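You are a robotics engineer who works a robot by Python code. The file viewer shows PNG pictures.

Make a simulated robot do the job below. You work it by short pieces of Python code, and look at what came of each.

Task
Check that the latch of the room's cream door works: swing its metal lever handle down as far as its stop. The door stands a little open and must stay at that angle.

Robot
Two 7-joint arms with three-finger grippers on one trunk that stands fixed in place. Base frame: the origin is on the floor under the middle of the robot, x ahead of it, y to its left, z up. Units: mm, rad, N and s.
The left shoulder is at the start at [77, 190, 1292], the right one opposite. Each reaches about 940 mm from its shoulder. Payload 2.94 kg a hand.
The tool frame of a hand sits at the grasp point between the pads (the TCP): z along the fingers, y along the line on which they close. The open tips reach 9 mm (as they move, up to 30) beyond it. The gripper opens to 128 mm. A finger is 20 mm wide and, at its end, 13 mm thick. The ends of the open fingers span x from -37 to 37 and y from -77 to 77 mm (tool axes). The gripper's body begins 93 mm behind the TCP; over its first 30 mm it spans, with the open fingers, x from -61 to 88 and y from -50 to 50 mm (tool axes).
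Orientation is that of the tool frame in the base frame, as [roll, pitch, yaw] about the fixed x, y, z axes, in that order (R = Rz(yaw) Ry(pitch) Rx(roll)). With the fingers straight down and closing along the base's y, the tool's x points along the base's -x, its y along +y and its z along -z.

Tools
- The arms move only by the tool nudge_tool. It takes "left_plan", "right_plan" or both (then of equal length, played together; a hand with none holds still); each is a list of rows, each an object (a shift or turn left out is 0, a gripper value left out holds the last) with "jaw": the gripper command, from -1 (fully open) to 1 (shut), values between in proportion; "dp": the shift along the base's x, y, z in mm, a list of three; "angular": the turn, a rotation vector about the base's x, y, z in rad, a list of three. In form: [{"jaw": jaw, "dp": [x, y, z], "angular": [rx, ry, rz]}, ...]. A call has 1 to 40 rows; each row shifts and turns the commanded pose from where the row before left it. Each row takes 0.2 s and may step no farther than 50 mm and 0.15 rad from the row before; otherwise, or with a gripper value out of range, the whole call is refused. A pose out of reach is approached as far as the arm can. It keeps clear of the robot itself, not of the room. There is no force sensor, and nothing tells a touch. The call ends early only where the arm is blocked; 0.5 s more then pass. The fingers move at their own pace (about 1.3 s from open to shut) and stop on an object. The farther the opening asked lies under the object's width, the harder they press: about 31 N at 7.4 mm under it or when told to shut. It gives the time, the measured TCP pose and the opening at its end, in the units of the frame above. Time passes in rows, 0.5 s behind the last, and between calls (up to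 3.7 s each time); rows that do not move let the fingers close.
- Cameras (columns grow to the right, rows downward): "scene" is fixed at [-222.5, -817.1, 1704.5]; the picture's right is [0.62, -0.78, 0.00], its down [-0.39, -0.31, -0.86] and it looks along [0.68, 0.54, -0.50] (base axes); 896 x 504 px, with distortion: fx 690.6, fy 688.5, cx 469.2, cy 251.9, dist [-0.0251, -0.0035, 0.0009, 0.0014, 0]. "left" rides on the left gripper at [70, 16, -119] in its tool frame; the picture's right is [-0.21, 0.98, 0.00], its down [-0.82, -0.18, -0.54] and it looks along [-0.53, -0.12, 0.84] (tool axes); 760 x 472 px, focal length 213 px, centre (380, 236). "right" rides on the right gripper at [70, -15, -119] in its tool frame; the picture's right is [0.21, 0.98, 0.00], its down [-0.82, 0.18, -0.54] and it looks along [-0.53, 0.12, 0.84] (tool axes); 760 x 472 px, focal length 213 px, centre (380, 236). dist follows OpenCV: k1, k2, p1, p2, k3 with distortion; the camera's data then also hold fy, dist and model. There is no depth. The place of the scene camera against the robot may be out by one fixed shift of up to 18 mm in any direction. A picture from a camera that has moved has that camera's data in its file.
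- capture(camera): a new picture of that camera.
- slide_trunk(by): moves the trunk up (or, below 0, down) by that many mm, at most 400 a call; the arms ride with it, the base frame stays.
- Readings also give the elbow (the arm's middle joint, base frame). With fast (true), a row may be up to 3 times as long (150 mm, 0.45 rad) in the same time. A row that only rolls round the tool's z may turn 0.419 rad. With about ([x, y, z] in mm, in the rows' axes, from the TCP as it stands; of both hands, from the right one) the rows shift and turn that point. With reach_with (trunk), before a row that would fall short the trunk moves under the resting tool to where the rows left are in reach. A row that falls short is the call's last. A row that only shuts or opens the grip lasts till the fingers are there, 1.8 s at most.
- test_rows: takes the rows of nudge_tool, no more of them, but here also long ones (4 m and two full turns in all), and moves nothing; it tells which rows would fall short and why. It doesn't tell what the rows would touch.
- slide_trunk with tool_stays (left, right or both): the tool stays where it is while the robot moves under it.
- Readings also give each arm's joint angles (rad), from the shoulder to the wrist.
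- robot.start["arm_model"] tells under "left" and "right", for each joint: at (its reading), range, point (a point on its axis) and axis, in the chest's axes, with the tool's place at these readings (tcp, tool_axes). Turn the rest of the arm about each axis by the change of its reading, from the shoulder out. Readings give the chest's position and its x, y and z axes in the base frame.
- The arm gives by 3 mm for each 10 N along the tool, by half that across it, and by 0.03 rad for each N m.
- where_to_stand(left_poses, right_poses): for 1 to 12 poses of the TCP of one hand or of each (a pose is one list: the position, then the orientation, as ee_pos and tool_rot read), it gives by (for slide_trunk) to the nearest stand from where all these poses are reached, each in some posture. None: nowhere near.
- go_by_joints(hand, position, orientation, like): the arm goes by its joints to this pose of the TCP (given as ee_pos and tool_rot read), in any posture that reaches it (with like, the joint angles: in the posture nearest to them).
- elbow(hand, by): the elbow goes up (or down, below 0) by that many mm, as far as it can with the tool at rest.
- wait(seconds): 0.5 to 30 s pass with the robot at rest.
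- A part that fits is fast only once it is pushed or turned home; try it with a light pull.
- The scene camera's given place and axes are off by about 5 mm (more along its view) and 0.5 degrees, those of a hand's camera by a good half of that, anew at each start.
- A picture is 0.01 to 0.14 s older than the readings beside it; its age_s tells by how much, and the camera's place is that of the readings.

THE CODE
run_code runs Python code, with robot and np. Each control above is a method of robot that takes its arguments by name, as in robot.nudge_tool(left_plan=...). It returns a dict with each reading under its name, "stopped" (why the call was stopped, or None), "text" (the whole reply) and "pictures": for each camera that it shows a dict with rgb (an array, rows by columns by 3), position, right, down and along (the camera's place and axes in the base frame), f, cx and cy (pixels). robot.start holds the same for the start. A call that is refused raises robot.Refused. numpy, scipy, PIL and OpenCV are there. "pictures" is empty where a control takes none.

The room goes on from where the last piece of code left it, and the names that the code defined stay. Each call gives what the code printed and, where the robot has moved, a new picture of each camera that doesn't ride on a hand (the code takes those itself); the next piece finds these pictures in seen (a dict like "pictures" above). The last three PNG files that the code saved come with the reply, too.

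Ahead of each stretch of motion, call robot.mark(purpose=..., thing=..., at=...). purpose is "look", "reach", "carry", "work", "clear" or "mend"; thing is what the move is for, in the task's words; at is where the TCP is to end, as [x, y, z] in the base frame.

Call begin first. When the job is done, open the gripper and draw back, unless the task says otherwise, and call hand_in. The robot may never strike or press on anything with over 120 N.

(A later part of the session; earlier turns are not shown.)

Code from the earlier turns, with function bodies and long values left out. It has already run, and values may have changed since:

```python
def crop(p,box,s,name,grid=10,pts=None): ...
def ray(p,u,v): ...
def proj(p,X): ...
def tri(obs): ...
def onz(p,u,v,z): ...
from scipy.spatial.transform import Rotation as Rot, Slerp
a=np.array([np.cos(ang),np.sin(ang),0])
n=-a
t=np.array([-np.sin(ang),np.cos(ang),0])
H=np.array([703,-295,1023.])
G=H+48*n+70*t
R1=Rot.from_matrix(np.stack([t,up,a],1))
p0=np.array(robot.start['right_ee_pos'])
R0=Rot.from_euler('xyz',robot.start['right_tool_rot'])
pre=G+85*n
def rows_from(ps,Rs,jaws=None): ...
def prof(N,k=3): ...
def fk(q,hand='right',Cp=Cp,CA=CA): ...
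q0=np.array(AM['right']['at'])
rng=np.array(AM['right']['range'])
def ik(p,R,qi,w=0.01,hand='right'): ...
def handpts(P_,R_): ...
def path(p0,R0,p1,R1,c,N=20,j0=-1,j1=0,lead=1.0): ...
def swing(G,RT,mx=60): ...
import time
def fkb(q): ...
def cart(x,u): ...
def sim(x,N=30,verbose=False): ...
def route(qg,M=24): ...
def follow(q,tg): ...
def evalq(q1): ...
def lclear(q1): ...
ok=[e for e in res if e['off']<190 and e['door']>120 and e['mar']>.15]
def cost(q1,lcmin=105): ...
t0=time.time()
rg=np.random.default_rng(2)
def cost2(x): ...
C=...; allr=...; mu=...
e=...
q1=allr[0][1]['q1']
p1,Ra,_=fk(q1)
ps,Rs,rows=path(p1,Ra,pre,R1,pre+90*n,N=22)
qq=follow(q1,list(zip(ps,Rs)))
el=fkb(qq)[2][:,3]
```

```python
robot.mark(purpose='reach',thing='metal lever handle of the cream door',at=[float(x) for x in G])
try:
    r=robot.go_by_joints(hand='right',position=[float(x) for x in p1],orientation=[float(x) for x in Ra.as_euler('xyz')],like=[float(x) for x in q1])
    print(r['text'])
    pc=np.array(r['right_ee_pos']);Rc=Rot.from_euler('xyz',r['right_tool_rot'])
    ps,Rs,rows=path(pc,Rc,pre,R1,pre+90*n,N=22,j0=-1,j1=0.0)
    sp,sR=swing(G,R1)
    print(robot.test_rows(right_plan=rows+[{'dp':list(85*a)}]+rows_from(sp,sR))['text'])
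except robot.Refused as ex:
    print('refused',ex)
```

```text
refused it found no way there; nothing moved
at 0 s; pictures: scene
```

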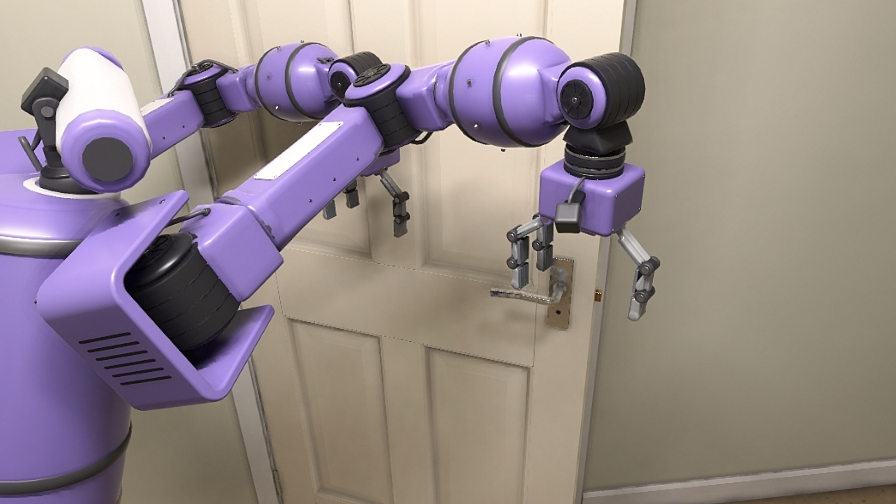

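```python
def two_leg(p1,Ra,N1=14,N2=22):
    psa,Rsa,ra=path(p0,R0,p1,Ra,(p0+p1)/2,N=N1,j1=-1)
    psb,Rsb,rb=path(p1,Ra,pre,R1,pre+90*n,N=N2)
    return psa+psb[1:],Rsa+Rsb[1:],ra+rb
ps,Rs,rows=two_leg(p1,Ra)
qq=follow(q0,list(zip(ps,Rs)));el=fkb(qq)[2][:,3]
for i in range(0,len(ps),2):print(i,ps[i].round(),Rs[i].as_matrix()[:,2],qq[i],el[i].round())
print(robot.test_rows(right_plan=rows)['text'])
```

```text
0 [ 400. -502. 1257.] [ 0. -0. -1.] [2.21 0.36 1.54 1.77 1.22 1.8  1.41] [ 423. -176. 1410.]
2 [ 403. -511. 1260.] [-0.11 -0.09 -0.99] [2.16 0.33 1.51 1.72 1.17 1.76 1.41] [ 429. -169. 1391.]
4 [ 408. -530. 1264.] [-0.31 -0.28 -0.91] [2.06 0.27 1.46 1.64 1.08 1.67 1.4 ] [ 436. -157. 1349.]
6 [ 413. -549. 1269.] [-0.47 -0.46 -0.75] [1.95 0.21 1.4  1.58 1.   1.57 1.38] [ 440. -149. 1302.]
8 [ 418. -569. 1274.] [-0.57 -0.62 -0.54] [1.82 0.16 1.35 1.56 0.92 1.45 1.37] [ 437. -144. 1250.]
10 [ 423. -588. 1278.] [-0.61 -0.74 -0.28] [1.67 0.12 1.29 1.56 0.85 1.3  1.35] [ 427. -144. 1195.]
12 [ 428. -607. 1283.] [-0.57 -0.82 -0.01] [1.51 0.09 1.23 1.59 0.78 1.13 1.35] [ 408. -151. 1138.]
14 [ 430. -616. 1285.] [-0.53 -0.84  0.13] [1.43 0.08 1.21 1.61 0.75 1.04 1.36] [ 395. -158. 1110.]
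16 [ 434. -586. 1260.] [-0.45 -0.86  0.23] [ 1.32 -0.03  1.16  1.7   0.73  0.98  1.39] [ 363. -129. 1068.]
18 [ 443. -529. 1212.] [-0.26 -0.88  0.4 ] [ 1.08 -0.22  1.04  1.82  0.64  0.89  1.49] [ 289.  -88. 1005.]
20 [ 453. -478. 1170.] [-0.05 -0.84  0.54] [ 0.83 -0.33  0.89  1.86  0.5   0.83  1.62] [212. -69. 964.]
22 [ 463. -433. 1134.] [ 0.18 -0.75  0.63] [ 0.6  -0.36  0.73  1.87  0.36  0.79  1.74] [142. -69. 940.]
24 [ 475. -393. 1102.] [ 0.4  -0.63  0.67] [ 0.4  -0.33  0.57  1.88  0.22  0.74  1.82] [ 84. -85. 925.]
26 [ 487. -359. 1076.] [ 0.6  -0.46  0.66] [ 0.24 -0.25  0.43  1.9   0.11  0.65  1.88] [  35. -117.  916.]
28 [ 500. -330. 1055.] [ 0.76 -0.28  0.58] [ 0.12 -0.12  0.32  1.93  0.03  0.52  1.94] [  -3. -163.  912.]
30 [ 515. -307. 1039.] [ 0.88 -0.09  0.46] [ 0.05  0.07  0.21  1.98 -0.02  0.35  2.  ] [ -28. -229.  917.]
32 [ 530. -290. 1029.] [0.95 0.1  0.3 ] [ 0.02  0.32  0.12  2.04 -0.03  0.16  2.08] [ -33. -316.  936.]
34 [ 546. -278. 1024.] [0.96 0.27 0.1 ] [ 0.03  0.64  0.04  2.08  0.03 -0.01  2.19] [ -11. -417.  985.]
36 [ 554. -274. 1023.] [ 0.94  0.34 -0.  ] [ 0.05  0.82 -0.01  2.09  0.1  -0.08  2.24] [  11. -465. 1025.]
right hand would fall short: row 8, 17, 18, 19, 20, 21, 22, 23, 24, 25, 26, 27, 28, 29, 30, 31, 32, 33, 34, 35, 36 (row 8: the arm would meet the other arm; short by 3.0 mm and 0.052 rad; another posture of the arm reaches the last pose; with reach_with the robot looks for a place from which the rows are in reach)
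at 0 s; pictures: scene
```

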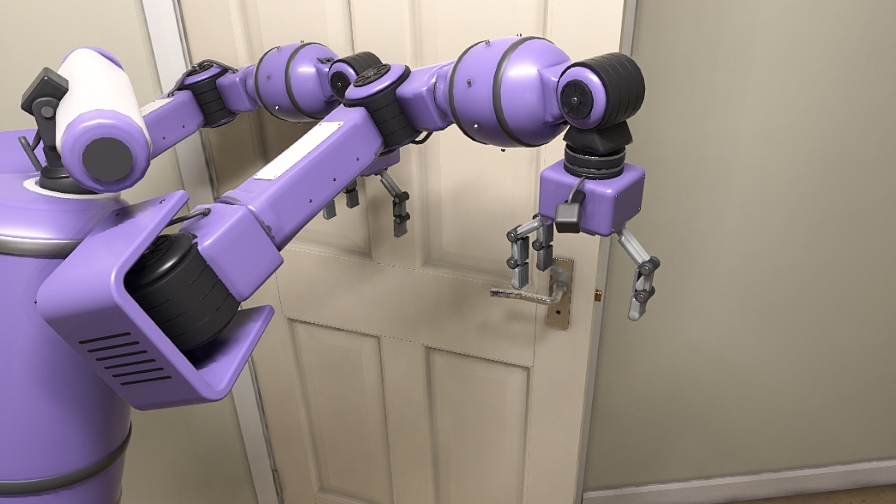

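```python
from math import comb
DEG=4
def bern(u):return np.array([comb(DEG,k)*u**k*(1-u)**(DEG-k) for k in range(1,DEG)])
sl=Slerp([0,1],Rot.concatenate([R0,R1]))
def cart(x,u):
    b=bern(u);X=x.reshape(len(x),2,DEG-1,3)
    p=p0+(pre-p0)*u+100*np.einsum('k,bkj->bj',b,X[:,0])
    return p,Rot.from_rotvec(.5*np.einsum('k,bkj->bj',b,X[:,1]))*sl(min(u,1))
# initial guess from the two-leg path
us=np.linspace(0,1,len(ps));Bm=np.array([bern(u) for u in us])
dp_=np.array([p-(p0+(pre-p0)*u) for p,u in zip(ps,us)])/100
dr_=np.array([(R*sl(u).inv()).as_rotvec() for R,u in zip(Rs,us)])/.5
x0=np.r_[np.linalg.lstsq(Bm,dp_,rcond=None)[0].ravel(),np.linalg.lstsq(Bm,dr_,rcond=None)[0].ravel()]
def sim(x,N=36,verbose=False):
    B=len(x);q=np.tile(q0,(B,1));cost=np.zeros(B);pen=np.zeros(B)
    tg=[cart(x,u) for u in np.linspace(0,1,N+1)]
    sp,sR=swing(G,R1)
    tg+=[(np.tile(p_,(B,1)),Rot.from_quat(np.tile(r_.as_quat(),(B,1)))) for p_,r_ in zip(sp[::2],sR[::2])]
    for i,(p,R) in enumerate(tg):
        for it in range(2):
            P_,R_,pts,J=fkb(q)
            e=np.concatenate([(p-P_)/300,(R*Rot.from_matrix(R_).inv()).as_rotvec()],1)
            dq=np.einsum('bji,bj->bi',J,np.linalg.solve(J@J.transpose(0,2,1)+1e-4*np.eye(6),e[...,None])[...,0])
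            q=q+np.clip(dq,-.4,.4)
        pen+=(np.maximum(0,np.maximum(rng[:,0]+.15-q,q-rng[:,1]+.15))**2).sum(1)*30+(e**2).sum(1)*100+np.maximum(0,.6-q[:,3])**2*10
        el=pts[:,3]
        lim=np.interp(el[:,2],[930,1100,1300,1410],[-260,-200,-200,-174])
        pen+=np.maximum(0,(el[:,1]-lim)/40)**2
        if i<=N:
            pen+=np.maximum(0,(125-(p-H)@n)/30)**2
            if i:
                c=np.hypot(np.linalg.norm(p-tg[i-1][0],axis=1)/250,(R*tg[i-1][1].inv()).magnitude()*.7)
                cost+=c+c*c*2
        if verbose and (i%3==0 or i>N): print(i,p[0].round(),R[0].as_matrix()[:,2],q[0],el[0].round())
    return cost+pen,cost,pen
t0=time.time();rg=np.random.default_rng(0);mu=x0.copy();C=np.eye(18)*.7**2
while time.time()-t0<50:
    X=rg.multivariate_normal(mu,C,300);f,c,pn=sim(X)
    E=X[np.argsort(f)[:45]];D=E-mu;C=0.6*C+0.4*D.T@D/len(D);mu=E.mean(0)
print(mu,sim(mu[None],verbose=True))
def mkpath(x,N=40):
    uf=np.linspace(0,1,301);T=[cart(x[None],u) for u in uf]
    d=[max(np.linalg.norm(T[i][0]-T[i-1][0])/50,(T[i][1]*T[i-1][1].inv()).magnitude()[0]/.15) for i in range(1,301)]
    s=np.r_[0,np.cumsum(d)];print('rows needed',s[-1])
    uN=np.interp(prof(N)*s[-1],s,uf);T=[cart(x[None],u) for u in uN]
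    return [k[0][0] for k in T],[k[1][0] for k in T]
ps,Rs=mkpath(mu)
rows=rows_from(ps,Rs,-1+np.clip((np.arange(41)-15)/22,0,1))
print(max(np.linalg.norm(r['dp']) for r in rows),max(np.linalg.norm(r['angular']) for r in rows))
print(robot.test_rows(right_plan=rows)['text'])
```

```text
0 [ 400. -502. 1257.] [ 0. -0. -1.] [2.21 0.36 1.54 1.77 1.22 1.8  1.41] [ 423. -176. 1410.]
3 [ 426. -511. 1244.] [-0.09 -0.02 -1.  ] [2.14 0.36 1.55 1.65 1.23 1.81 1.61] [ 431. -182. 1384.]
6 [ 446. -503. 1225.] [-0.05  0.03 -1.  ] [2.12 0.37 1.59 1.63 1.29 1.84 1.8 ] [ 433. -186. 1377.]
9 [ 461. -489. 1204.] [ 0.04  0.11 -0.99] [2.12 0.36 1.65 1.67 1.39 1.86 1.94] [ 433. -185. 1375.]
12 [ 475. -476. 1186.] [ 0.15  0.17 -0.97] [2.13 0.36 1.7  1.72 1.49 1.86 2.05] [ 433. -182. 1375.]
15 [ 489. -471. 1171.] [ 0.22  0.2  -0.95] [2.13 0.35 1.75 1.75 1.57 1.84 2.13] [ 433. -182. 1373.]
18 [ 503. -473. 1160.] [ 0.26  0.21 -0.94] [2.12 0.36 1.79 1.73 1.62 1.82 2.19] [ 434. -186. 1369.]
21 [ 517. -481. 1152.] [ 0.26  0.2  -0.95] [2.1  0.38 1.8  1.67 1.64 1.8  2.23] [ 435. -193. 1363.]
24 [ 532. -489. 1144.] [ 0.25  0.2  -0.95] [2.08 0.39 1.81 1.61 1.66 1.78 2.27] [ 436. -200. 1357.]
27 [ 545. -487. 1133.] [ 0.27  0.21 -0.94] [2.07 0.4  1.84 1.59 1.7  1.77 2.28] [ 437. -203. 1353.]
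30 [ 555. -462. 1114.] [ 0.4   0.28 -0.87] [2.09 0.38 1.94 1.68 1.82 1.76 2.25] [ 437. -195. 1355.]
33 [ 559. -398. 1080.] [ 0.66  0.4  -0.64] [2.13 0.36 2.2  1.93 2.11 1.81 2.12] [ 436. -181. 1362.]
36 [ 554. -274. 1023.] [0.94 0.34 0.  ] [2.01 0.46 2.92 2.09 2.69 2.12 1.85] [ 440. -213. 1321.]
37 [ 634. -246. 1023.] [0.94 0.34 0.  ] [2.08 0.42 2.98 1.92 2.76 1.88 1.9 ] [ 439. -189. 1342.]
38 [ 635. -249.  999.] [0.94 0.34 0.  ] [2.   0.33 2.93 1.87 2.87 1.91 1.64] [ 441. -168. 1294.]
39 [ 640. -261.  978.] [0.94 0.34 0.  ] [1.92 0.26 2.85 1.79 2.97 1.92 1.4 ] [ 439. -153. 1258.]
40 [ 646. -278.  962.] [ 0.94  0.34 -0.  ] [1.84 0.2  2.75 1.72 3.07 1.91 1.16] [ 433. -145. 1225.]
[ 0.52 -1.28  0.32 -0.13  1.43 -0.72  0.7  -4.26  1.54 -1.23  1.47 -0.    1.54 -1.21 -1.73 -3.12  3.65  1.57] (array([52.75]), array([3.05]), array([49.7]))
rows needed 15.532094413118923
20.420573625656957 0.06135584653779804
right hand would fall short: row 35, 36, 37, 38, 39 (row 35: joint 3, 6 at its end (1 is at the shoulder); short by 10.0 mm and 0.052 rad; another posture of the arm reaches the last pose; with reach_with the robot looks for a place from which the rows are in reach)
at 0 s; pictures: scene
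```

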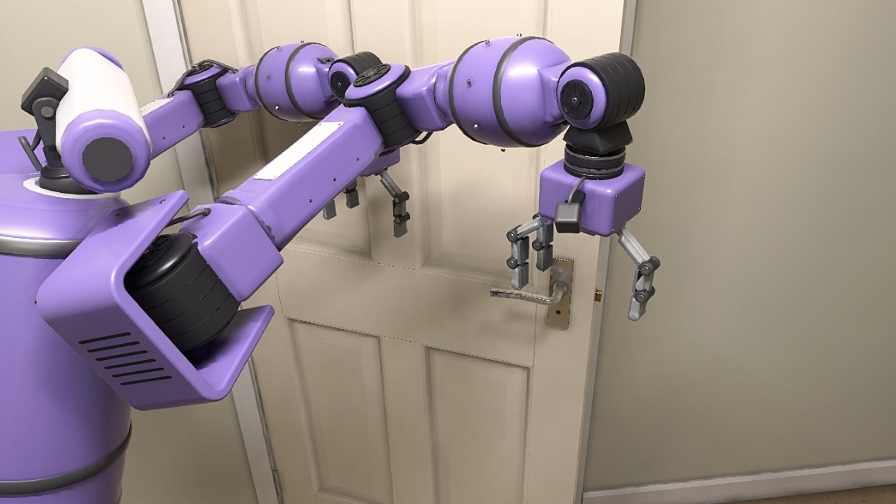

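```python
def sim(x,N=36,verbose=False):
    B=len(x);q=np.tile(q0,(B,1));cost=np.zeros(B);pen=np.zeros(B)
    tg=[cart(x,u) for u in np.linspace(0,1,N+1)]
    sp,sR=swing(G,R1)
    tg+=[(np.tile(p_,(B,1)),Rot.from_quat(np.tile(r_.as_quat(),(B,1)))) for p_,r_ in zip(sp[::2],sR[::2])]
    for i,(p,R) in enumerate(tg):
        for it in range(2):
            P_,R_,pts,J=fkb(q)
            e=np.concatenate([(p-P_)/300,(R*Rot.from_matrix(R_).inv()).as_rotvec()],1)
            dq=np.einsum('bji,bj->bi',J,np.linalg.solve(J@J.transpose(0,2,1)+1e-4*np.eye(6),e[...,None])[...,0])
            q=q+np.clip(dq,-.4,.4)
        pen+=(np.maximum(0,np.maximum(rng[:,0]+.15-q,q-rng[:,1]+.15))**2).sum(1)*30+(e**2).sum(1)*100+np.maximum(0,.6-q[:,3])**2*10
        el=pts[:,3]
        lim=np.interp(el[:,2],[930,1100,1300,1410],[-230,-190,-190,-174])
        pen+=np.maximum(0,(el[:,1]-lim)/60)**2
        if i<=N:
            pen+=np.maximum(0,(125-(p-H)@n)/30)**2
            if i:
                c=np.hypot(np.linalg.norm(p-tg[i-1][0],axis=1)/250,(R*tg[i-1][1].inv()).magnitude()*.7)
                cost+=c+c*c*2
        if i==N: pen+=np.maximum(0,q[:,0]-.8)*1000
        if verbose and (i%3==0 or i>N): print(i,p[0].round(),R[0].as_matrix()[:,2],q[0],el[0].round())
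    return cost+pen,cost,pen
t0=time.time();rg=np.random.default_rng(0);mu=x0.copy();C=np.eye(18)*.7**2
while time.time()-t0<50:
    X=rg.multivariate_normal(mu,C,300);f,c,pn=sim(X)
    E=X[np.argsort(f)[:45]];D=E-mu;C=0.6*C+0.4*D.T@D/len(D);mu=E.mean(0)
print(mu,sim(mu[None],verbose=True))
ps,Rs=mkpath(mu)
rows=rows_from(ps,Rs,-1+np.clip((np.arange(41)-15)/22,0,1))
print(max(np.linalg.norm(r['dp']) for r in rows),max(np.linalg.norm(r['angular']) for r in rows))
try:print(robot.test_rows(right_plan=rows)['text'])
except robot.Refused as ex:print(ex)
```

```text
0 [ 400. -502. 1257.] [ 0. -0. -1.] [2.21 0.36 1.54 1.77 1.22 1.8  1.41] [ 423. -176. 1410.]
3 [ 299. -641. 1242.] [-0.68 -0.53 -0.5 ] [1.72 0.31 1.45 1.71 0.96 1.28 1.14] [ 437. -205. 1232.]
6 [ 232. -680. 1273.] [-0.58 -0.78  0.24] [1.22 0.14 1.41 2.01 0.99 0.65 1.08] [ 355. -198. 1048.]
9 [ 202. -662. 1327.] [-0.17 -0.71  0.69] [0.77 0.12 1.39 2.24 1.12 0.19 1.24] [ 224. -232.  947.]
12 [ 210. -623. 1389.] [ 0.18 -0.5   0.84] [0.37 0.25 1.31 2.33 1.28 0.06 1.47] [  85. -306.  924.]
15 [ 253. -586. 1442.] [ 0.4  -0.29  0.87] [0.06 0.5  1.19 2.32 1.37 0.15 1.74] [ -19. -397.  973.]
18 [ 324. -565. 1476.] [ 0.51 -0.1   0.85] [-0.11  0.8   1.08  2.2   1.31  0.31  2.09] [ -52. -478. 1060.]
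21 [ 414. -564. 1482.] [0.57 0.02 0.82] [-0.16  1.08  0.91  1.97  1.22  0.49  2.44] [ -24. -532. 1140.]
24 [ 510. -577. 1454.] [0.59 0.05 0.81] [0.   1.28 0.59 1.71 1.22 0.68 2.69] [  43. -553. 1182.]
27 [ 593. -587. 1392.] [ 0.57 -0.1   0.82] [0.38 1.22 0.2  1.54 1.33 0.78 2.83] [ 129. -533. 1145.]
30 [ 645. -566. 1296.] [ 0.54 -0.52  0.66] [0.6  0.82 0.16 1.6  1.69 0.78 2.81] [ 195. -443. 1037.]
33 [ 641. -478. 1170.] [ 0.73 -0.68 -0.09] [0.72 0.28 0.4  2.01 2.61 1.09 2.73] [ 227. -277.  956.]
36 [ 554. -274. 1023.] [0.94 0.34 0.  ] [ 0.8  -0.4   1.28  2.13  4.17  1.51  3.43] [184. -69. 953.]
37 [ 634. -246. 1023.] [0.94 0.34 0.  ] [ 0.92 -0.38  1.21  1.95  4.04  1.38  3.36] [220. -45. 979.]
38 [ 635. -249.  999.] [0.94 0.34 0.  ] [ 0.85 -0.35  1.15  1.89  4.1   1.32  2.98] [206. -64. 964.]
39 [ 640. -261.  978.] [0.94 0.34 0.  ] [ 0.79 -0.3   1.1   1.81  4.16  1.26  2.61] [197. -85. 952.]
40 [ 646. -278.  962.] [ 0.94  0.34 -0.  ] [ 0.75 -0.23  1.06  1.73  4.22  1.22  2.25] [ 193. -112.  942.]
[ -3.85  -6.79  -0.78  -4.52   5.01   6.77   4.52  -7.8    4.05  -3.93   6.74   2.65  -3.01   8.04   5.17 -17.57   1.68  -3.45] (array([411.97]), array([14.9]), array([397.08]))
rows needed 62.76001830040099
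82.29061119425978 0.24796303589597532
right hand would fall short: row 31, 32, 33, 34, 35, 36, 37, 38, 39, 40 (row 31: joint 5 at its end (1 is at the shoulder); short by 4.0 mm and 0.052 rad; another posture of the arm reaches the last pose; with reach_with the robot looks for a place from which the rows are in reach)
at 0 s; pictures: scene
```

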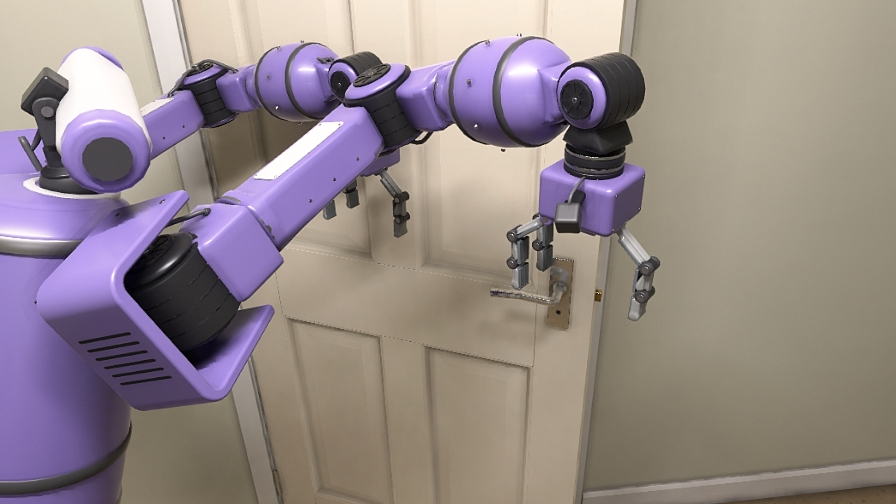

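```python
def swivel(q,p,R):
    out=[q]
    for k in range(80):
        P_,R_,pts,J=fkb(q[None]);v=np.linalg.svd(J[0])[2][-1]
        dz=fkb((q+v*.01)[None])[2][0,3,2]-pts[0,3,2]
        if abs(dz)<.12:break
        q2=follow(q-np.sign(dz)*v*.1,[(p,R)])[0]
        if fkb(q2[None])[2][0,3,2]>pts[0,3,2]:break
        q=q2;out.append(q)
    return np.array(out)
def three(pm,Rm,verbose=False):
    psa,Rsa,_=path(p0,R0,pm,Rm,(p0+pm)/2,N=10)
    qa=follow(q0,list(zip(psa,Rsa)))
    qb=swivel(qa[-1],pm,Rm)
    psc,Rsc,_=path(pm,Rm,pre,R1,(pm+pre+100*n)/2,N=8);sp,sR=swing(G,R1)
    qc=follow(qb[-1],list(zip(psc+sp[::2],Rsc+sR[::2])))
    Q=np.r_[qa,qb,qc];el=fkb(Q)[2][:,3]
    mar=np.minimum(Q-rng[:,0],rng[:,1]-Q).min()
    hi=el[:,2]>1100
    if verbose:
        for nm,qq in(('a',qa[::2]),('b',qb[::4]),('c',qc)):
            for q in qq:print(nm,q,fk(q)[2][3].round())
    return dict(mar=round(mar,2),yhi=round(el[hi,1].max()),ylo=round(el[el[:,2]<1000,1].max()) if (el[:,2]<1000).any() else 0,L=round(np.linalg.norm(pm-p0)+np.linalg.norm(pm-pre)),Lr=round((Rm*R0.inv()).magnitude()+(Rm*R1.inv()).magnitude(),2),qG=qc[9],nb=len(qb))
res=[];t0=time.time()
for pm in ([480,-500,1150],[500,-560,1130],[440,-580,1150],[470,-520,1070],[520,-600,1060],[430,-620,1080]):
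  for yaw in (-20,-40,-60):
    for tilt in (0,25):
      for roll in (0,-40):
        Rm=Rot.from_rotvec([0,0,np.radians(yaw)])*Rot.from_rotvec(t*np.radians(tilt))*R1*Rot.from_rotvec([0,0,np.radians(roll)])
        e=three(np.array(pm,float),Rm);e['par']=(pm,yaw,tilt,roll);res.append(e)
print(time.time()-t0)
ok=[e for e in res if e['mar']>.05]
ok.sort(key=lambda e:e['L']/300+e['Lr']*.7+max(0,e['yhi']+165)/15+max(0,e['ylo']+200)/50+max(0,.15-e['mar'])*10)
for e in ok[:15]:print(e)
```

```text
17.217315912246704
at 0 s; pictures: none, as the robot has not moved
```

```python
res.sort(key=lambda e:-e['mar'])
for e in res[:8]:print(e)
pm,yaw,tilt,roll=res[0]['par']
Rm=Rot.from_rotvec([0,0,np.radians(yaw)])*Rot.from_rotvec(t*np.radians(tilt))*R1*Rot.from_rotvec([0,0,np.radians(roll)])
three(np.array(pm,float),Rm,True)
Rm=Rot.from_rotvec([0,0,np.radians(-40)])*R1
three(np.array([500,-560,1130.]),Rm,True)
```

```text
{'mar': np.float64(-1.39), 'yhi': -176, 'ylo': -59, 'L': 587, 'Lr': 2.23, 'qG': array([ 0.87, -0.36,  1.14,  1.95,  4.06,  1.34,  3.39]), 'nb': 37, 'par': ([430, -620, 1080], -20, 25, -40)}
{'mar': np.float64(-1.4), 'yhi': -176, 'ylo': -65, 'L': 489, 'Lr': 2.23, 'qG': array([ 0.84, -0.35,  1.1 ,  1.95,  4.07,  1.31,  3.41]), 'nb': 38, 'par': ([440, -580, 1150], -20, 25, -40)}
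{'mar': np.float64(-1.43), 'yhi': -176, 'ylo': -75, 'L': 464, 'Lr': 2.23, 'qG': array([ 0.79, -0.33,  1.03,  1.95,  4.09,  1.27,  3.44]), 'nb': 37, 'par': ([470, -520, 1070], -20, 25, -40)}
{'mar': np.float64(-1.43), 'yhi': -176, 'ylo': -74, 'L': 580, 'Lr': 2.23, 'qG': array([ 0.79, -0.33,  1.04,  1.95,  4.09,  1.28,  3.43]), 'nb': 34, 'par': ([520, -600, 1060], -20, 25, -40)}
{'mar': np.float64(-1.43), 'yhi': -176, 'ylo': -74, 'L': 587, 'Lr': 2.58, 'qG': array([ 0.79, -0.33,  1.04,  1.95,  4.09,  1.28,  3.44]), 'nb': 34, 'par': ([430, -620, 1080], -40, 25, -40)}
{'mar': np.float64(-1.44), 'yhi': -176, 'ylo': -77, 'L': 403, 'Lr': 2.23, 'qG': array([ 0.78, -0.32,  1.02,  1.95,  4.09,  1.27,  3.44]), 'nb': 37, 'par': ([480, -500, 1150], -20, 25, -40)}
{'mar': np.float64(-1.44), 'yhi': -176, 'ylo': -79, 'L': 482, 'Lr': 2.23, 'qG': array([ 0.77, -0.32,  1.01,  1.95,  4.1 ,  1.26,  3.45]), 'nb': 36, 'par': ([500, -560, 1130], -20, 25, -40)}
{'mar': np.float64(-1.44), 'yhi': -176, 'ylo': -79, 'L': 489, 'Lr': 2.58, 'qG': array([ 0.77, -0.32,  1.01,  1.95,  4.1 ,  1.26,  3.45]), 'nb': 34, 'par': ([440, -580, 1150], -40, 25, -40)}
a [2.21 0.36 1.54 1.77 1.22 1.8  1.41] [ 423. -176. 1410.]
a [2.22 0.43 1.6  1.81 1.34 1.79 1.45] [ 422. -200. 1415.]
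a [2.22 0.58 1.75 1.87 1.58 1.76 1.5 ] [ 413. -252. 1423.]
a [2.22 0.74 1.94 1.91 1.82 1.74 1.52] [ 397. -310. 1424.]
a [2.19 0.94 2.19 1.9  2.05 1.72 1.5 ] [ 369. -373. 1413.]
a [2.15 1.04 2.33 1.87 2.15 1.71 1.49] [ 351. -405. 1402.]
b [2.15 1.04 2.33 1.87 2.15 1.71 1.49] [ 351. -405. 1402.]
b [1.95 0.89 2.27 1.88 2.34 1.9  1.64] [ 387. -378. 1341.]
b [1.77 0.76 2.19 1.88 2.56 2.05 1.83] [ 402. -356. 1275.]
b [1.6  0.66 2.1  1.89 2.79 2.14 2.05] [ 401. -340. 1210.]
b [1.44 0.57 2.   1.9  3.04 2.18 2.28] [ 386. -331. 1151.]
b [1.28 0.51 1.89 1.9  3.29 2.18 2.51] [ 360. -327. 1097.]
b [1.11 0.46 1.77 1.9  3.54 2.13 2.74] [ 321. -329. 1047.]
b [0.92 0.43 1.64 1.9  3.76 2.02 2.95] [ 270. -337. 1005.]
b [0.72 0.43 1.5  1.9  3.97 1.87 3.13] [ 207. -352.  975.]
b [0.5  0.47 1.35 1.9  4.14 1.68 3.28] [ 135. -376.  961.]
c [0.5  0.47 1.35 1.9  4.14 1.68 3.28] [ 135. -376.  961.]
c [0.51 0.43 1.35 1.93 4.16 1.69 3.31] [ 138. -363.  955.]
c [0.53 0.35 1.35 2.   4.18 1.71 3.37] [ 143. -336.  944.]
c [0.57 0.22 1.34 2.08 4.21 1.71 3.44] [ 153. -290.  931.]
c [0.61 0.08 1.31 2.14 4.22 1.69 3.49] [ 162. -237.  923.]
c [ 0.65 -0.07  1.28  2.17  4.21  1.64  3.51] [ 169. -178.  923.]
c [ 0.7  -0.23  1.24  2.17  4.19  1.57  3.49] [ 173. -119.  933.]
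c [ 0.73 -0.33  1.21  2.14  4.18  1.51  3.46] [174. -82. 944.]
c [ 0.75 -0.38  1.2   2.12  4.18  1.48  3.44] [175. -65. 951.]
c [ 0.87 -0.36  1.14  1.95  4.06  1.34  3.39] [212. -59. 969.]
c [ 0.8  -0.33  1.08  1.89  4.12  1.28  3.01] [197. -74. 956.]
c [ 0.74 -0.28  1.04  1.81  4.18  1.22  2.64] [188. -95. 945.]
c [ 0.71 -0.21  1.    1.73  4.25  1.17  2.27] [ 184. -122.  936.]
a [2.21 0.36 1.54 1.77 1.22 1.8  1.41] [ 423. -176. 1410.]
a [2.24 0.45 1.62 1.8  1.36 1.83 1.54] [ 418. -205. 1424.]
a [2.29 0.6  1.8  1.92 1.68 1.84 1.76] [ 404. -253. 1445.]
a [2.34 0.74 2.07 2.07 2.06 1.79 1.87] [ 385. -297. 1459.]
a [2.37 0.93 2.45 2.15 2.5  1.75 1.89] [ 360. -352. 1459.]
a [2.35 1.04 2.68 2.14 2.73 1.75 1.87] [ 346. -385. 1447.]
b [2.35 1.04 2.68 2.14 2.73 1.75 1.87] [ 346. -385. 1447.]
b [2.22 0.83 2.61 2.15 2.89 1.84 2.11] [ 393. -331. 1410.]
b [2.09 0.64 2.52 2.15 3.07 1.87 2.37] [ 425. -280. 1359.]
b [1.95 0.47 2.41 2.16 3.26 1.87 2.62] [ 439. -235. 1298.]
b [1.79 0.31 2.28 2.17 3.43 1.82 2.87] [ 437. -198. 1229.]
b [1.62 0.17 2.12 2.17 3.58 1.73 3.1 ] [ 417. -173. 1156.]
b [1.42 0.07 1.94 2.18 3.7  1.62 3.32] [ 381. -160. 1087.]
b [1.2  0.01 1.73 2.18 3.79 1.48 3.52] [ 333. -163. 1025.]
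b [ 0.98 -0.01  1.52  2.18  3.85  1.33  3.71] [ 275. -179.  974.]
b [0.75 0.03 1.31 2.18 3.88 1.16 3.9 ] [ 211. -208.  939.]
b [0.54 0.11 1.12 2.18 3.88 1.   4.11] [ 145. -249.  920.]
c [0.49 0.14 1.07 2.17 3.88 0.95 4.16] [ 129. -261.  919.]
c [0.47 0.12 1.06 2.19 3.93 0.95 4.14] [ 118. -256.  916.]
c [0.42 0.09 1.03 2.21 4.01 0.95 4.1 ] [  98. -247.  912.]
c [0.36 0.05 0.97 2.23 4.13 0.95 4.02] [  75. -233.  908.]
c [0.31 0.01 0.9  2.23 4.22 0.95 3.93] [  60. -219.  907.]
c [ 0.29 -0.03  0.82  2.21  4.28  0.97  3.85] [  53. -206.  906.]
c [ 0.29 -0.05  0.73  2.17  4.32  0.98  3.76] [  54. -194.  906.]
c [ 0.31 -0.07  0.67  2.13  4.34  0.99  3.71] [  60. -187.  906.]
c [ 0.32 -0.07  0.64  2.1   4.35  0.99  3.68] [  64. -185.  907.]
c [ 0.49 -0.06  0.59  1.93  4.22  0.92  3.68] [ 127. -179.  913.]
c [0.44 0.   0.52 1.87 4.3  0.83 3.29] [ 113. -201.  910.]
c [0.41 0.07 0.48 1.8  4.41 0.75 2.88] [ 106. -227.  911.]
c [0.4  0.15 0.45 1.72 4.52 0.7  2.47] [ 106. -253.  914.]
at 0 s; pictures: none, as the robot has not moved
```

```python
def stepb(q,p,R,its=2):
    for it in range(its):
        P_,R_,pts,J=fkb(q)
        e=np.concatenate([(p-P_)/300,(R*Rot.from_matrix(R_).inv()).as_rotvec()],1)
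        q=q+np.clip(np.einsum('bji,bj->bi',J,np.linalg.solve(J@J.transpose(0,2,1)+1e-4*np.eye(6),e[...,None])[...,0]),-.4,.4)
    return q,pts[:,3],e
def sim3(x,use_elbow=True,verbose=False):
    B=len(x);pm=p0+100*x[:,:3];rv=x[:,3:6]*.5;Rm=Rot.from_rotvec(rv)*R0
    q=np.tile(q0,(B,1));pen=np.zeros(B)
    def P(q,el,e,tag,w=1):
        lim=np.interp(el[:,2],[930,1100,1300,1410],[-240,-185,-180,-172])
        if verbose:print(tag,q[0],el[0].round())
        return w*((np.maximum(0,np.maximum(rng[:,0]+.12-q,q-rng[:,1]+.12))**2).sum(1)*30+(e**2).sum(1)*100+np.maximum(0,.6-q[:,3])**2*10+np.maximum(0,(el[:,1]-lim)/50)**2)
    for u in np.linspace(0,1,13)[1:]:
        q,el,e=stepb(q,p0+(pm-p0)*u,Rot.from_rotvec(rv*u)*R0);pen+=P(q,el,e,'a')
    if use_elbow:
      for k in range(30):
        P_,R_,pts,J=fkb(q);v=np.linalg.svd(J)[2][:,-1]
        dz=fkb(q+v*.01)[2][:,3,2]-pts[:,3,2]
        st=-np.clip(dz*.3,-.15,.15)
        q,el,e=stepb(q+st[:,None]*v,pm,Rm,1);pen+=P(q,el,e,'b',np.abs(st)/.15+1e-3)
    rv2=(R1*Rm.inv()).as_rotvec();c=(pm+pre+100*n)/2+100*x[:,6:9]
    L=np.linalg.norm(pm-p0,axis=1);pl=pm
    for u in np.linspace(0,1,17)[1:]:
        p=(1-u)**2*pm+2*u*(1-u)*c+u*u*pre;L+=np.linalg.norm(p-pl,axis=1);pl=p
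        q,el,e=stepb(q,p,Rot.from_rotvec(rv2*u)*Rm);pen+=P(q,el,e,'c')+np.maximum(0,(130-(p-H)@n)/30)**2
    sp,sR=swing(G,R1)
    for p_,r_ in zip(sp[::2],sR[::2]):
        q,el,e=stepb(q,p_[None],r_,3);pen+=P(q,el,e,'d')
    Lr=np.linalg.norm(rv,axis=1)+np.linalg.norm(rv2,axis=1)
    return L/300+Lr*.7+pen,L,Lr,pen
def cem(f,mu,s,T):
    t0=time.time();rg=np.random.default_rng(0);C=np.eye(len(mu))*s**2
    while time.time()-t0<T:
        X=rg.multivariate_normal(mu,C,200);v=f(X)[0]
        E=X[np.argsort(v)[:25]];D=E-mu;C=0.6*C+0.4*D.T@D/len(D);mu=E.mean(0)
    return mu
xi=np.r_[0.3,-1.5,-0.3,(Ra*R0.inv()).as_rotvec()*2*.7,0,0,0]
xe=cem(lambda X:sim3(X,True),xi,.5,30);print(xe,sim3(xe[None],True,True))
xi2=np.r_[-.5,-2.2,0,(Ra*R0.inv()).as_rotvec()*2,0,0,0]
xr=cem(lambda X:sim3(X,False),xi2,.4,22);print(xr,sim3(xr[None],False,True))
```

```text
a [2.16 0.34 1.54 1.68 1.15 1.8  1.42] [ 429. -174. 1389.]
a [2.11 0.33 1.53 1.58 1.08 1.8  1.43] [ 434. -174. 1369.]
a [2.05 0.32 1.52 1.49 1.   1.8  1.43] [ 438. -175. 1348.]
a [2.   0.31 1.51 1.41 0.93 1.8  1.43] [ 440. -177. 1327.]
a [1.94 0.29 1.5  1.33 0.86 1.8  1.42] [ 442. -179. 1306.]
a [1.88 0.28 1.49 1.26 0.79 1.79 1.4 ] [ 442. -181. 1283.]
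a [1.82 0.27 1.48 1.19 0.71 1.78 1.37] [ 441. -183. 1261.]
a [1.76 0.25 1.46 1.15 0.64 1.76 1.34] [ 438. -184. 1238.]
a [1.7  0.24 1.44 1.11 0.57 1.73 1.31] [ 434. -184. 1214.]
a [1.64 0.21 1.42 1.09 0.5  1.68 1.27] [ 428. -184. 1189.]
a [1.57 0.19 1.4  1.09 0.43 1.63 1.24] [ 420. -182. 1164.]
a [1.51 0.16 1.38 1.11 0.37 1.56 1.2 ] [ 410. -180. 1139.]
b [1.46 0.18 1.28 1.11 0.45 1.58 1.15] [ 404. -188. 1125.]
b [1.41 0.19 1.19 1.11 0.54 1.61 1.1 ] [ 398. -198. 1113.]
b [1.36 0.22 1.09 1.11 0.62 1.64 1.05] [ 392. -209. 1102.]
b [1.32 0.24 1.   1.1  0.71 1.68 1.  ] [ 385. -221. 1092.]
b [1.27 0.28 0.9  1.1  0.79 1.72 0.96] [ 379. -235. 1084.]
b [1.24 0.31 0.81 1.1  0.88 1.76 0.92] [ 372. -249. 1077.]
b [1.21 0.34 0.74 1.1  0.94 1.8  0.89] [ 367. -261. 1074.]
b [1.19 0.37 0.68 1.1  0.99 1.83 0.87] [ 363. -271. 1072.]
b [1.17 0.39 0.64 1.1  1.03 1.85 0.86] [ 360. -278. 1070.]
b [1.16 0.4  0.61 1.1  1.05 1.87 0.84] [ 358. -283. 1070.]
b [1.15 0.41 0.58 1.1  1.08 1.88 0.84] [ 357. -287. 1069.]
b [1.15 0.42 0.57 1.1  1.09 1.89 0.83] [ 356. -290. 1069.]
b [1.15 0.43 0.55 1.1  1.1  1.9  0.83] [ 355. -292. 1069.]
b [1.14 0.43 0.54 1.1  1.11 1.9  0.82] [ 354. -294. 1069.]
b [1.14 0.44 0.54 1.1  1.12 1.91 0.82] [ 354. -295. 1069.]
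b [1.14 0.44 0.53 1.1  1.12 1.91 0.82] [ 353. -296. 1069.]
b [1.14 0.44 0.53 1.1  1.13 1.91 0.82] [ 353. -297. 1069.]
b [1.14 0.44 0.52 1.1  1.13 1.91 0.82] [ 353. -298. 1069.]
b [1.14 0.45 0.52 1.1  1.13 1.92 0.82] [ 353. -298. 1069.]
b [1.14 0.45 0.52 1.1  1.13 1.92 0.82] [ 353. -298. 1069.]
b [1.13 0.45 0.52 1.1  1.13 1.92 0.82] [ 352. -299. 1069.]
b [1.13 0.45 0.52 1.1  1.14 1.92 0.82] [ 352. -299. 1069.]
b [1.13 0.45 0.52 1.1  1.14 1.92 0.82] [ 352. -299. 1069.]
b [1.13 0.45 0.52 1.1  1.14 1.92 0.82] [ 352. -299. 1069.]
b [1.13 0.45 0.52 1.1  1.14 1.92 0.82] [ 352. -299. 1069.]
b [1.13 0.45 0.52 1.1  1.14 1.92 0.82] [ 352. -299. 1069.]
b [1.13 0.45 0.52 1.1  1.14 1.92 0.82] [ 352. -299. 1069.]
b [1.13 0.45 0.52 1.1  1.14 1.92 0.82] [ 352. -299. 1069.]
b [1.13 0.45 0.52 1.1  1.14 1.92 0.82] [ 352. -299. 1069.]
b [1.13 0.45 0.52 1.1  1.14 1.92 0.82] [ 352. -299. 1069.]
c [1.02 0.38 0.45 1.25 1.13 1.81 0.75] [ 323. -284. 1029.]
c [0.91 0.33 0.39 1.38 1.13 1.69 0.7 ] [ 292. -275.  997.]
c [0.81 0.29 0.33 1.5  1.14 1.58 0.67] [ 257. -270.  971.]
c [0.7  0.27 0.26 1.61 1.16 1.47 0.64] [ 221. -269.  951.]
c [0.6  0.26 0.2  1.7  1.18 1.35 0.62] [ 183. -271.  936.]
c [0.5  0.26 0.15 1.79 1.21 1.24 0.6 ] [ 146. -278.  926.]
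c [0.4  0.28 0.1  1.86 1.25 1.13 0.59] [ 111. -288.  922.]
c [0.31 0.31 0.06 1.93 1.29 1.01 0.58] [  78. -303.  922.]
c [0.24 0.36 0.02 1.99 1.34 0.9  0.57] [  49. -320.  927.]
c [0.17 0.41 0.   2.03 1.4  0.78 0.55] [  25. -340.  936.]
c [ 0.11  0.47 -0.01  2.07  1.47  0.66  0.54] [   6. -361.  948.]
c [ 0.07  0.54 -0.01  2.1   1.56  0.54  0.51] [  -7. -384.  962.]
c [ 0.04  0.61 -0.01  2.12  1.67  0.42  0.47] [ -13. -407.  979.]
c [ 0.02  0.71 -0.03  2.12  1.81  0.31  0.41] [ -11. -433.  999.]
c [ 0.03  0.84 -0.06  2.11  1.96  0.24  0.36] [   1. -468. 1030.]
c [ 0.07  0.98 -0.13  2.09  2.07  0.18  0.36] [  24. -501. 1068.]
d [ 0.39  1.04 -0.38  1.93  2.18  0.28  0.34] [ 124. -498. 1074.]
d [ 0.39  1.02 -0.41  1.87  1.96  0.28  0.19] [ 124. -493. 1066.]
d [ 0.39  1.   -0.43  1.8   1.71  0.27  0.09] [ 124. -489. 1061.]
d [ 0.41  1.02 -0.46  1.72  1.47  0.29 -0.  ] [ 128. -491. 1064.]
[ 0.78 -0.61 -0.32 -0.91  3.58  1.31  0.47  0.16  0.38] (array([5.16]), array([466.23]), array([4.68]), array([0.34]))
a [2.13 0.33 1.52 1.65 1.11 1.79 1.47] [ 432. -170. 1377.]
a [2.05 0.3  1.49 1.54 1.01 1.79 1.51] [ 438. -170. 1345.]
a [1.96 0.29 1.47 1.42 0.9  1.8  1.55] [ 441. -173. 1312.]
a [1.87 0.28 1.45 1.32 0.79 1.81 1.57] [ 442. -179. 1278.]
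a [1.77 0.27 1.43 1.23 0.68 1.81 1.57] [ 439. -187. 1244.]
a [1.68 0.26 1.4  1.15 0.56 1.8  1.56] [ 433. -195. 1209.]
a [1.58 0.26 1.37 1.1  0.45 1.78 1.54] [ 423. -204. 1173.]
a [1.47 0.25 1.34 1.08 0.34 1.74 1.52] [ 409. -213. 1137.]
a [1.36 0.24 1.31 1.08 0.24 1.68 1.5 ] [ 391. -221. 1101.]
a [1.25 0.23 1.27 1.11 0.13 1.59 1.49] [ 367. -229. 1066.]
a [1.13 0.22 1.23 1.17 0.03 1.49 1.49] [ 339. -238. 1033.]
a [ 1.01  0.22  1.19  1.23 -0.06  1.38  1.51] [ 305. -250. 1003.]
c [ 0.94  0.18  1.16  1.34 -0.09  1.23  1.57] [ 283. -242.  983.]
c [ 0.86  0.15  1.12  1.45 -0.11  1.09  1.63] [ 258. -237.  965.]
c [ 0.78  0.13  1.08  1.54 -0.14  0.97  1.71] [ 230. -235.  950.]
c [ 0.69  0.12  1.03  1.63 -0.17  0.85  1.78] [ 200. -236.  936.]
c [ 0.59  0.11  0.97  1.71 -0.2   0.74  1.86] [ 167. -240.  925.]
c [ 0.5   0.12  0.9   1.78 -0.22  0.64  1.94] [ 133. -248.  917.]
c [ 0.4   0.15  0.82  1.85 -0.24  0.55  2.02] [  97. -261.  914.]
c [ 0.3   0.19  0.75  1.91 -0.26  0.47  2.1 ] [  62. -277.  915.]
c [ 0.21  0.24  0.66  1.96 -0.27  0.39  2.17] [  30. -296.  920.]
c [ 0.12  0.3   0.58  2.   -0.27  0.32  2.23] [   1. -319.  931.]
c [ 0.06  0.38  0.5   2.04 -0.27  0.25  2.29] [ -21. -344.  945.]
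c [ 0.    0.46  0.41  2.07 -0.26  0.18  2.34] [ -36. -371.  961.]
c [-0.03  0.56  0.32  2.09 -0.24  0.11  2.39] [ -41. -398.  980.]
c [-0.03  0.65  0.22  2.1  -0.22  0.05  2.43] [ -36. -425.  998.]
c [-0.01  0.75  0.1   2.1  -0.19 -0.02  2.47] [ -19. -449. 1016.]
c [ 0.05  0.84 -0.03  2.09 -0.15 -0.08  2.5 ] [   7. -470. 1031.]
d [ 0.32  0.83 -0.17  1.92 -0.15 -0.14  2.5 ] [  99. -457. 1016.]
d [ 0.31  0.8  -0.18  1.86 -0.35 -0.09  2.33] [  96. -449. 1009.]
d [ 0.31  0.77 -0.16  1.79 -0.55 -0.01  2.14] [  94. -440. 1000.]
d [ 0.31  0.72 -0.11  1.71 -0.74  0.08  1.95] [  93. -429.  990.]
[ 0.57 -0.8  -0.2  -1.82  5.22  0.56  0.04 -1.53  1.2 ] (array([5.65]), array([489.67]), array([4.88]), array([0.6]))
at 0 s; pictures: none, as the robot has not moved
```

```python
from scipy.ndimage import gaussian_filter1d
M=200
W=np.eye(M+1)
ext_=np.r_[2*W[:1]-W[:0:-1],W,2*W[-1:]-W[-2::-1]]
Wm=gaussian_filter1d(ext_,14,axis=0)[M:2*M+1]
def dense(x):
    B=len(x);pm=p0+100*x[:,:3];rv=x[:,3:6]*.5;Rm=Rot.from_rotvec(rv)*R0
    rv2=(R1*Rm.inv()).as_rotvec();c=(pm+pre+100*n)/2+100*x[:,6:9]
    Ps=[];Qs=[]
    for k in range(M+1):
        if k<=M//2:
            u=k/(M//2);Ps.append(p0+(pm-p0)*u);Qs.append((Rot.from_rotvec(rv*u)*R0).as_quat())
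        else:
            u=k/(M//2)-1;Ps.append((1-u)**2*pm+2*u*(1-u)*c+u*u*pre);Qs.append((Rot.from_rotvec(rv2*u)*Rm).as_quat())
        if k: Qs[-1]=Qs[-1]*np.sign((Qs[-1]*Qs[-2]).sum(1))[:,None]
    return np.einsum('ij,jbk->ibk',Wm,np.array(Ps)),np.einsum('ij,jbk->ibk',Wm,np.array(Qs))
def sim4(x,verbose=False):
    B=len(x);Ps,Qs=dense(x);q=np.tile(q0,(B,1));pen=np.zeros(B);L=0;Lr=0
    def P(q,el,e):
        lim=np.interp(el[:,2],[930,1100,1300,1410],[-250,-195,-180,-172])
        return ((np.maximum(0,np.maximum(rng[:,0]+.14-q,q-rng[:,1]+.14))**2).sum(1)*30+(e**2).sum(1)*100+np.maximum(0,.6-q[:,3])**2*10+np.maximum(0,(el[:,1]-lim)/50)**2)
    for k in range(8,M+1,8):
        R=Rot.from_quat(Qs[k]);q,el,e=stepb(q,Ps[k],R);pen+=P(q,el,e)+np.maximum(0,(130-(Ps[k]-H)@n)/30)**2
        L=L+np.linalg.norm(Ps[k]-Ps[k-8],axis=1);Lr=Lr+(R*Rot.from_quat(Qs[k-8]).inv()).magnitude()
        if verbose:print(Ps[k][0].round(),R[0].as_matrix()[:,2],q[0],el[0].round(),round(((handpts(Ps[k][0],R[0])-H)@n).min()))
    sp,sR=swing(G,R1)
    for p_,r_ in zip(sp[::2],sR[::2]):
        q,el,e=stepb(q,p_[None],r_,3);pen+=P(q,el,e)
        if verbose:print('d',q[0],el[0].round())
    return L/300+Lr*.7+pen,L,Lr,pen
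xs=cem(sim4,xr.copy(),.25,40);print(xs,sim4(xs[None],True))
def mk(x,N=40):
    Ps,Qs=dense(x[None]);Ps=Ps[:,0];RR_=Rot.from_quat(Qs[:,0])
    d=np.maximum(np.linalg.norm(np.diff(Ps,axis=0),axis=1)/35,(RR_[1:]*RR_[:-1].inv()).magnitude()/.15)
    s=np.r_[0,np.cumsum(d)];print('need',s[-1]);sN=np.minimum(prof(N)*s[-1],s[-1])
    return [np.array([np.interp(v,s,Ps[:,j]) for j in range(3)]) for v in sN],[Slerp(s,RR_)(v) for v in sN]
ps,Rs=mk(xs)
rows=rows_from(ps,Rs,-1+np.clip((np.arange(41)-22)/16,0,1))
print(max(np.linalg.norm(r['dp']) for r in rows),max(np.linalg.norm(r['angular']) for r in rows))
print(robot.test_rows(right_plan=rows)['text'])
sp,sR=swing(G,R1)
print(robot.test_rows(right_plan=rows_from(ps[::2],Rs[::2])+[{'dp':list(85*a)}]+rows_from(sp,sR))['text'])
```

```text
[ 405. -509. 1256.] [-0.24 -0.08 -0.97] [2.12 0.33 1.52 1.64 1.1  1.79 1.47] [ 432. -169. 1375.] 259
[ 409. -516. 1254.] [-0.46 -0.17 -0.87] [2.03 0.3  1.49 1.51 0.98 1.8  1.51] [ 439. -170. 1339.] 243
[ 414. -523. 1252.] [-0.64 -0.25 -0.72] [1.93 0.28 1.47 1.4  0.86 1.8  1.54] [ 442. -174. 1303.] 234
[ 418. -530. 1250.] [-0.79 -0.32 -0.53] [1.83 0.27 1.45 1.29 0.73 1.81 1.55] [ 441. -180. 1265.] 232
[ 423. -537. 1249.] [-0.88 -0.38 -0.3 ] [1.73 0.26 1.42 1.21 0.61 1.8  1.54] [ 437. -188. 1227.] 238
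[ 427. -544. 1247.] [-0.91 -0.42 -0.05] [1.62 0.24 1.39 1.15 0.49 1.78 1.52] [ 428. -196. 1187.] 244
[ 432. -551. 1245.] [-0.88 -0.44  0.2 ] [1.51 0.23 1.36 1.13 0.37 1.73 1.49] [ 414. -203. 1146.] 229
[ 436. -558. 1244.] [-0.79 -0.44  0.44] [1.38 0.21 1.32 1.14 0.25 1.66 1.47] [ 394. -209. 1105.] 211
[ 441. -564. 1242.] [-0.64 -0.42  0.64] [1.26 0.19 1.29 1.18 0.14 1.56 1.46] [ 368. -216. 1065.] 202
[ 445. -570. 1240.] [-0.46 -0.38  0.8 ] [1.13 0.18 1.24 1.24 0.03 1.44 1.47] [ 336. -223. 1028.] 201
[ 449. -575. 1239.] [-0.25 -0.33  0.91] [ 1.    0.17  1.2   1.33 -0.06  1.3   1.5 ] [ 300. -230.  995.] 208
[ 453. -576. 1237.] [-0.05 -0.29  0.96] [ 0.87  0.16  1.15  1.43 -0.15  1.16  1.55] [ 261. -238.  968.] 218
[ 457. -572. 1234.] [ 0.13 -0.26  0.96] [ 0.75  0.15  1.09  1.53 -0.22  1.01  1.63] [ 223. -244.  947.] 229
[ 461. -563. 1231.] [ 0.29 -0.24  0.93] [ 0.64  0.15  1.03  1.64 -0.27  0.88  1.72] [ 185. -249.  932.] 238
[ 465. -550. 1225.] [ 0.42 -0.22  0.88] [ 0.53  0.14  0.96  1.74 -0.31  0.74  1.81] [ 147. -254.  921.] 244
[ 470. -532. 1217.] [ 0.53 -0.2   0.82] [ 0.43  0.15  0.88  1.84 -0.34  0.62  1.91] [ 109. -261.  915.] 235
[ 475. -512. 1207.] [ 0.64 -0.17  0.75] [ 0.32  0.18  0.79  1.92 -0.36  0.51  2.01] [  70. -274.  914.] 224
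[ 482. -490. 1193.] [ 0.73 -0.14  0.67] [ 0.22  0.22  0.7   1.99 -0.37  0.4   2.1 ] [  34. -291.  919.] 213
[ 490. -465. 1177.] [ 0.81 -0.09  0.58] [ 0.13  0.29  0.61  2.04 -0.37  0.31  2.19] [   2. -314.  929.] 201
[ 498. -439. 1158.] [ 0.87 -0.03  0.49] [ 0.05  0.37  0.51  2.09 -0.36  0.22  2.26] [ -24. -340.  943.] 190
[ 508. -410. 1136.] [0.92 0.03 0.39] [-0.    0.46  0.42  2.12 -0.34  0.14  2.32] [ -39. -368.  961.] 177
[ 518. -378. 1111.] [0.95 0.1  0.29] [-0.04  0.55  0.32  2.13 -0.31  0.07  2.38] [ -44. -397.  980.] 165
[ 530. -345. 1083.] [0.96 0.18 0.19] [-0.04  0.65  0.22  2.13 -0.27  0.01  2.43] [ -38. -425.  999.] 152
[ 542. -310. 1054.] [0.96 0.26 0.09] [-0.01  0.75  0.1   2.12 -0.23 -0.04  2.48] [ -20. -450. 1016.] 138
[ 554. -274. 1023.] [0.94 0.34 0.  ] [ 0.05  0.84 -0.03  2.09 -0.17 -0.08  2.52] [   8. -471. 1032.] 124
d [ 0.32  0.83 -0.17  1.92 -0.17 -0.14  2.53] [  99. -457. 1017.]
d [ 0.31  0.8  -0.18  1.86 -0.37 -0.09  2.35] [  96. -450. 1009.]
d [ 0.31  0.77 -0.16  1.79 -0.57 -0.01  2.17] [  94. -440. 1000.]
d [ 0.31  0.72 -0.11  1.71 -0.76  0.08  1.97] [  93. -428.  990.]
[ 0.56 -0.88 -0.21 -1.99  6.02  0.74  0.09 -0.7   1.13] (array([5.83]), array([480.33]), array([4.93]), array([0.78]))
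need 34.40493892951579
31.6887339607146 0.13580896945861526
every row is in reach
every row is in reach
at 0 s; pictures: scene
```

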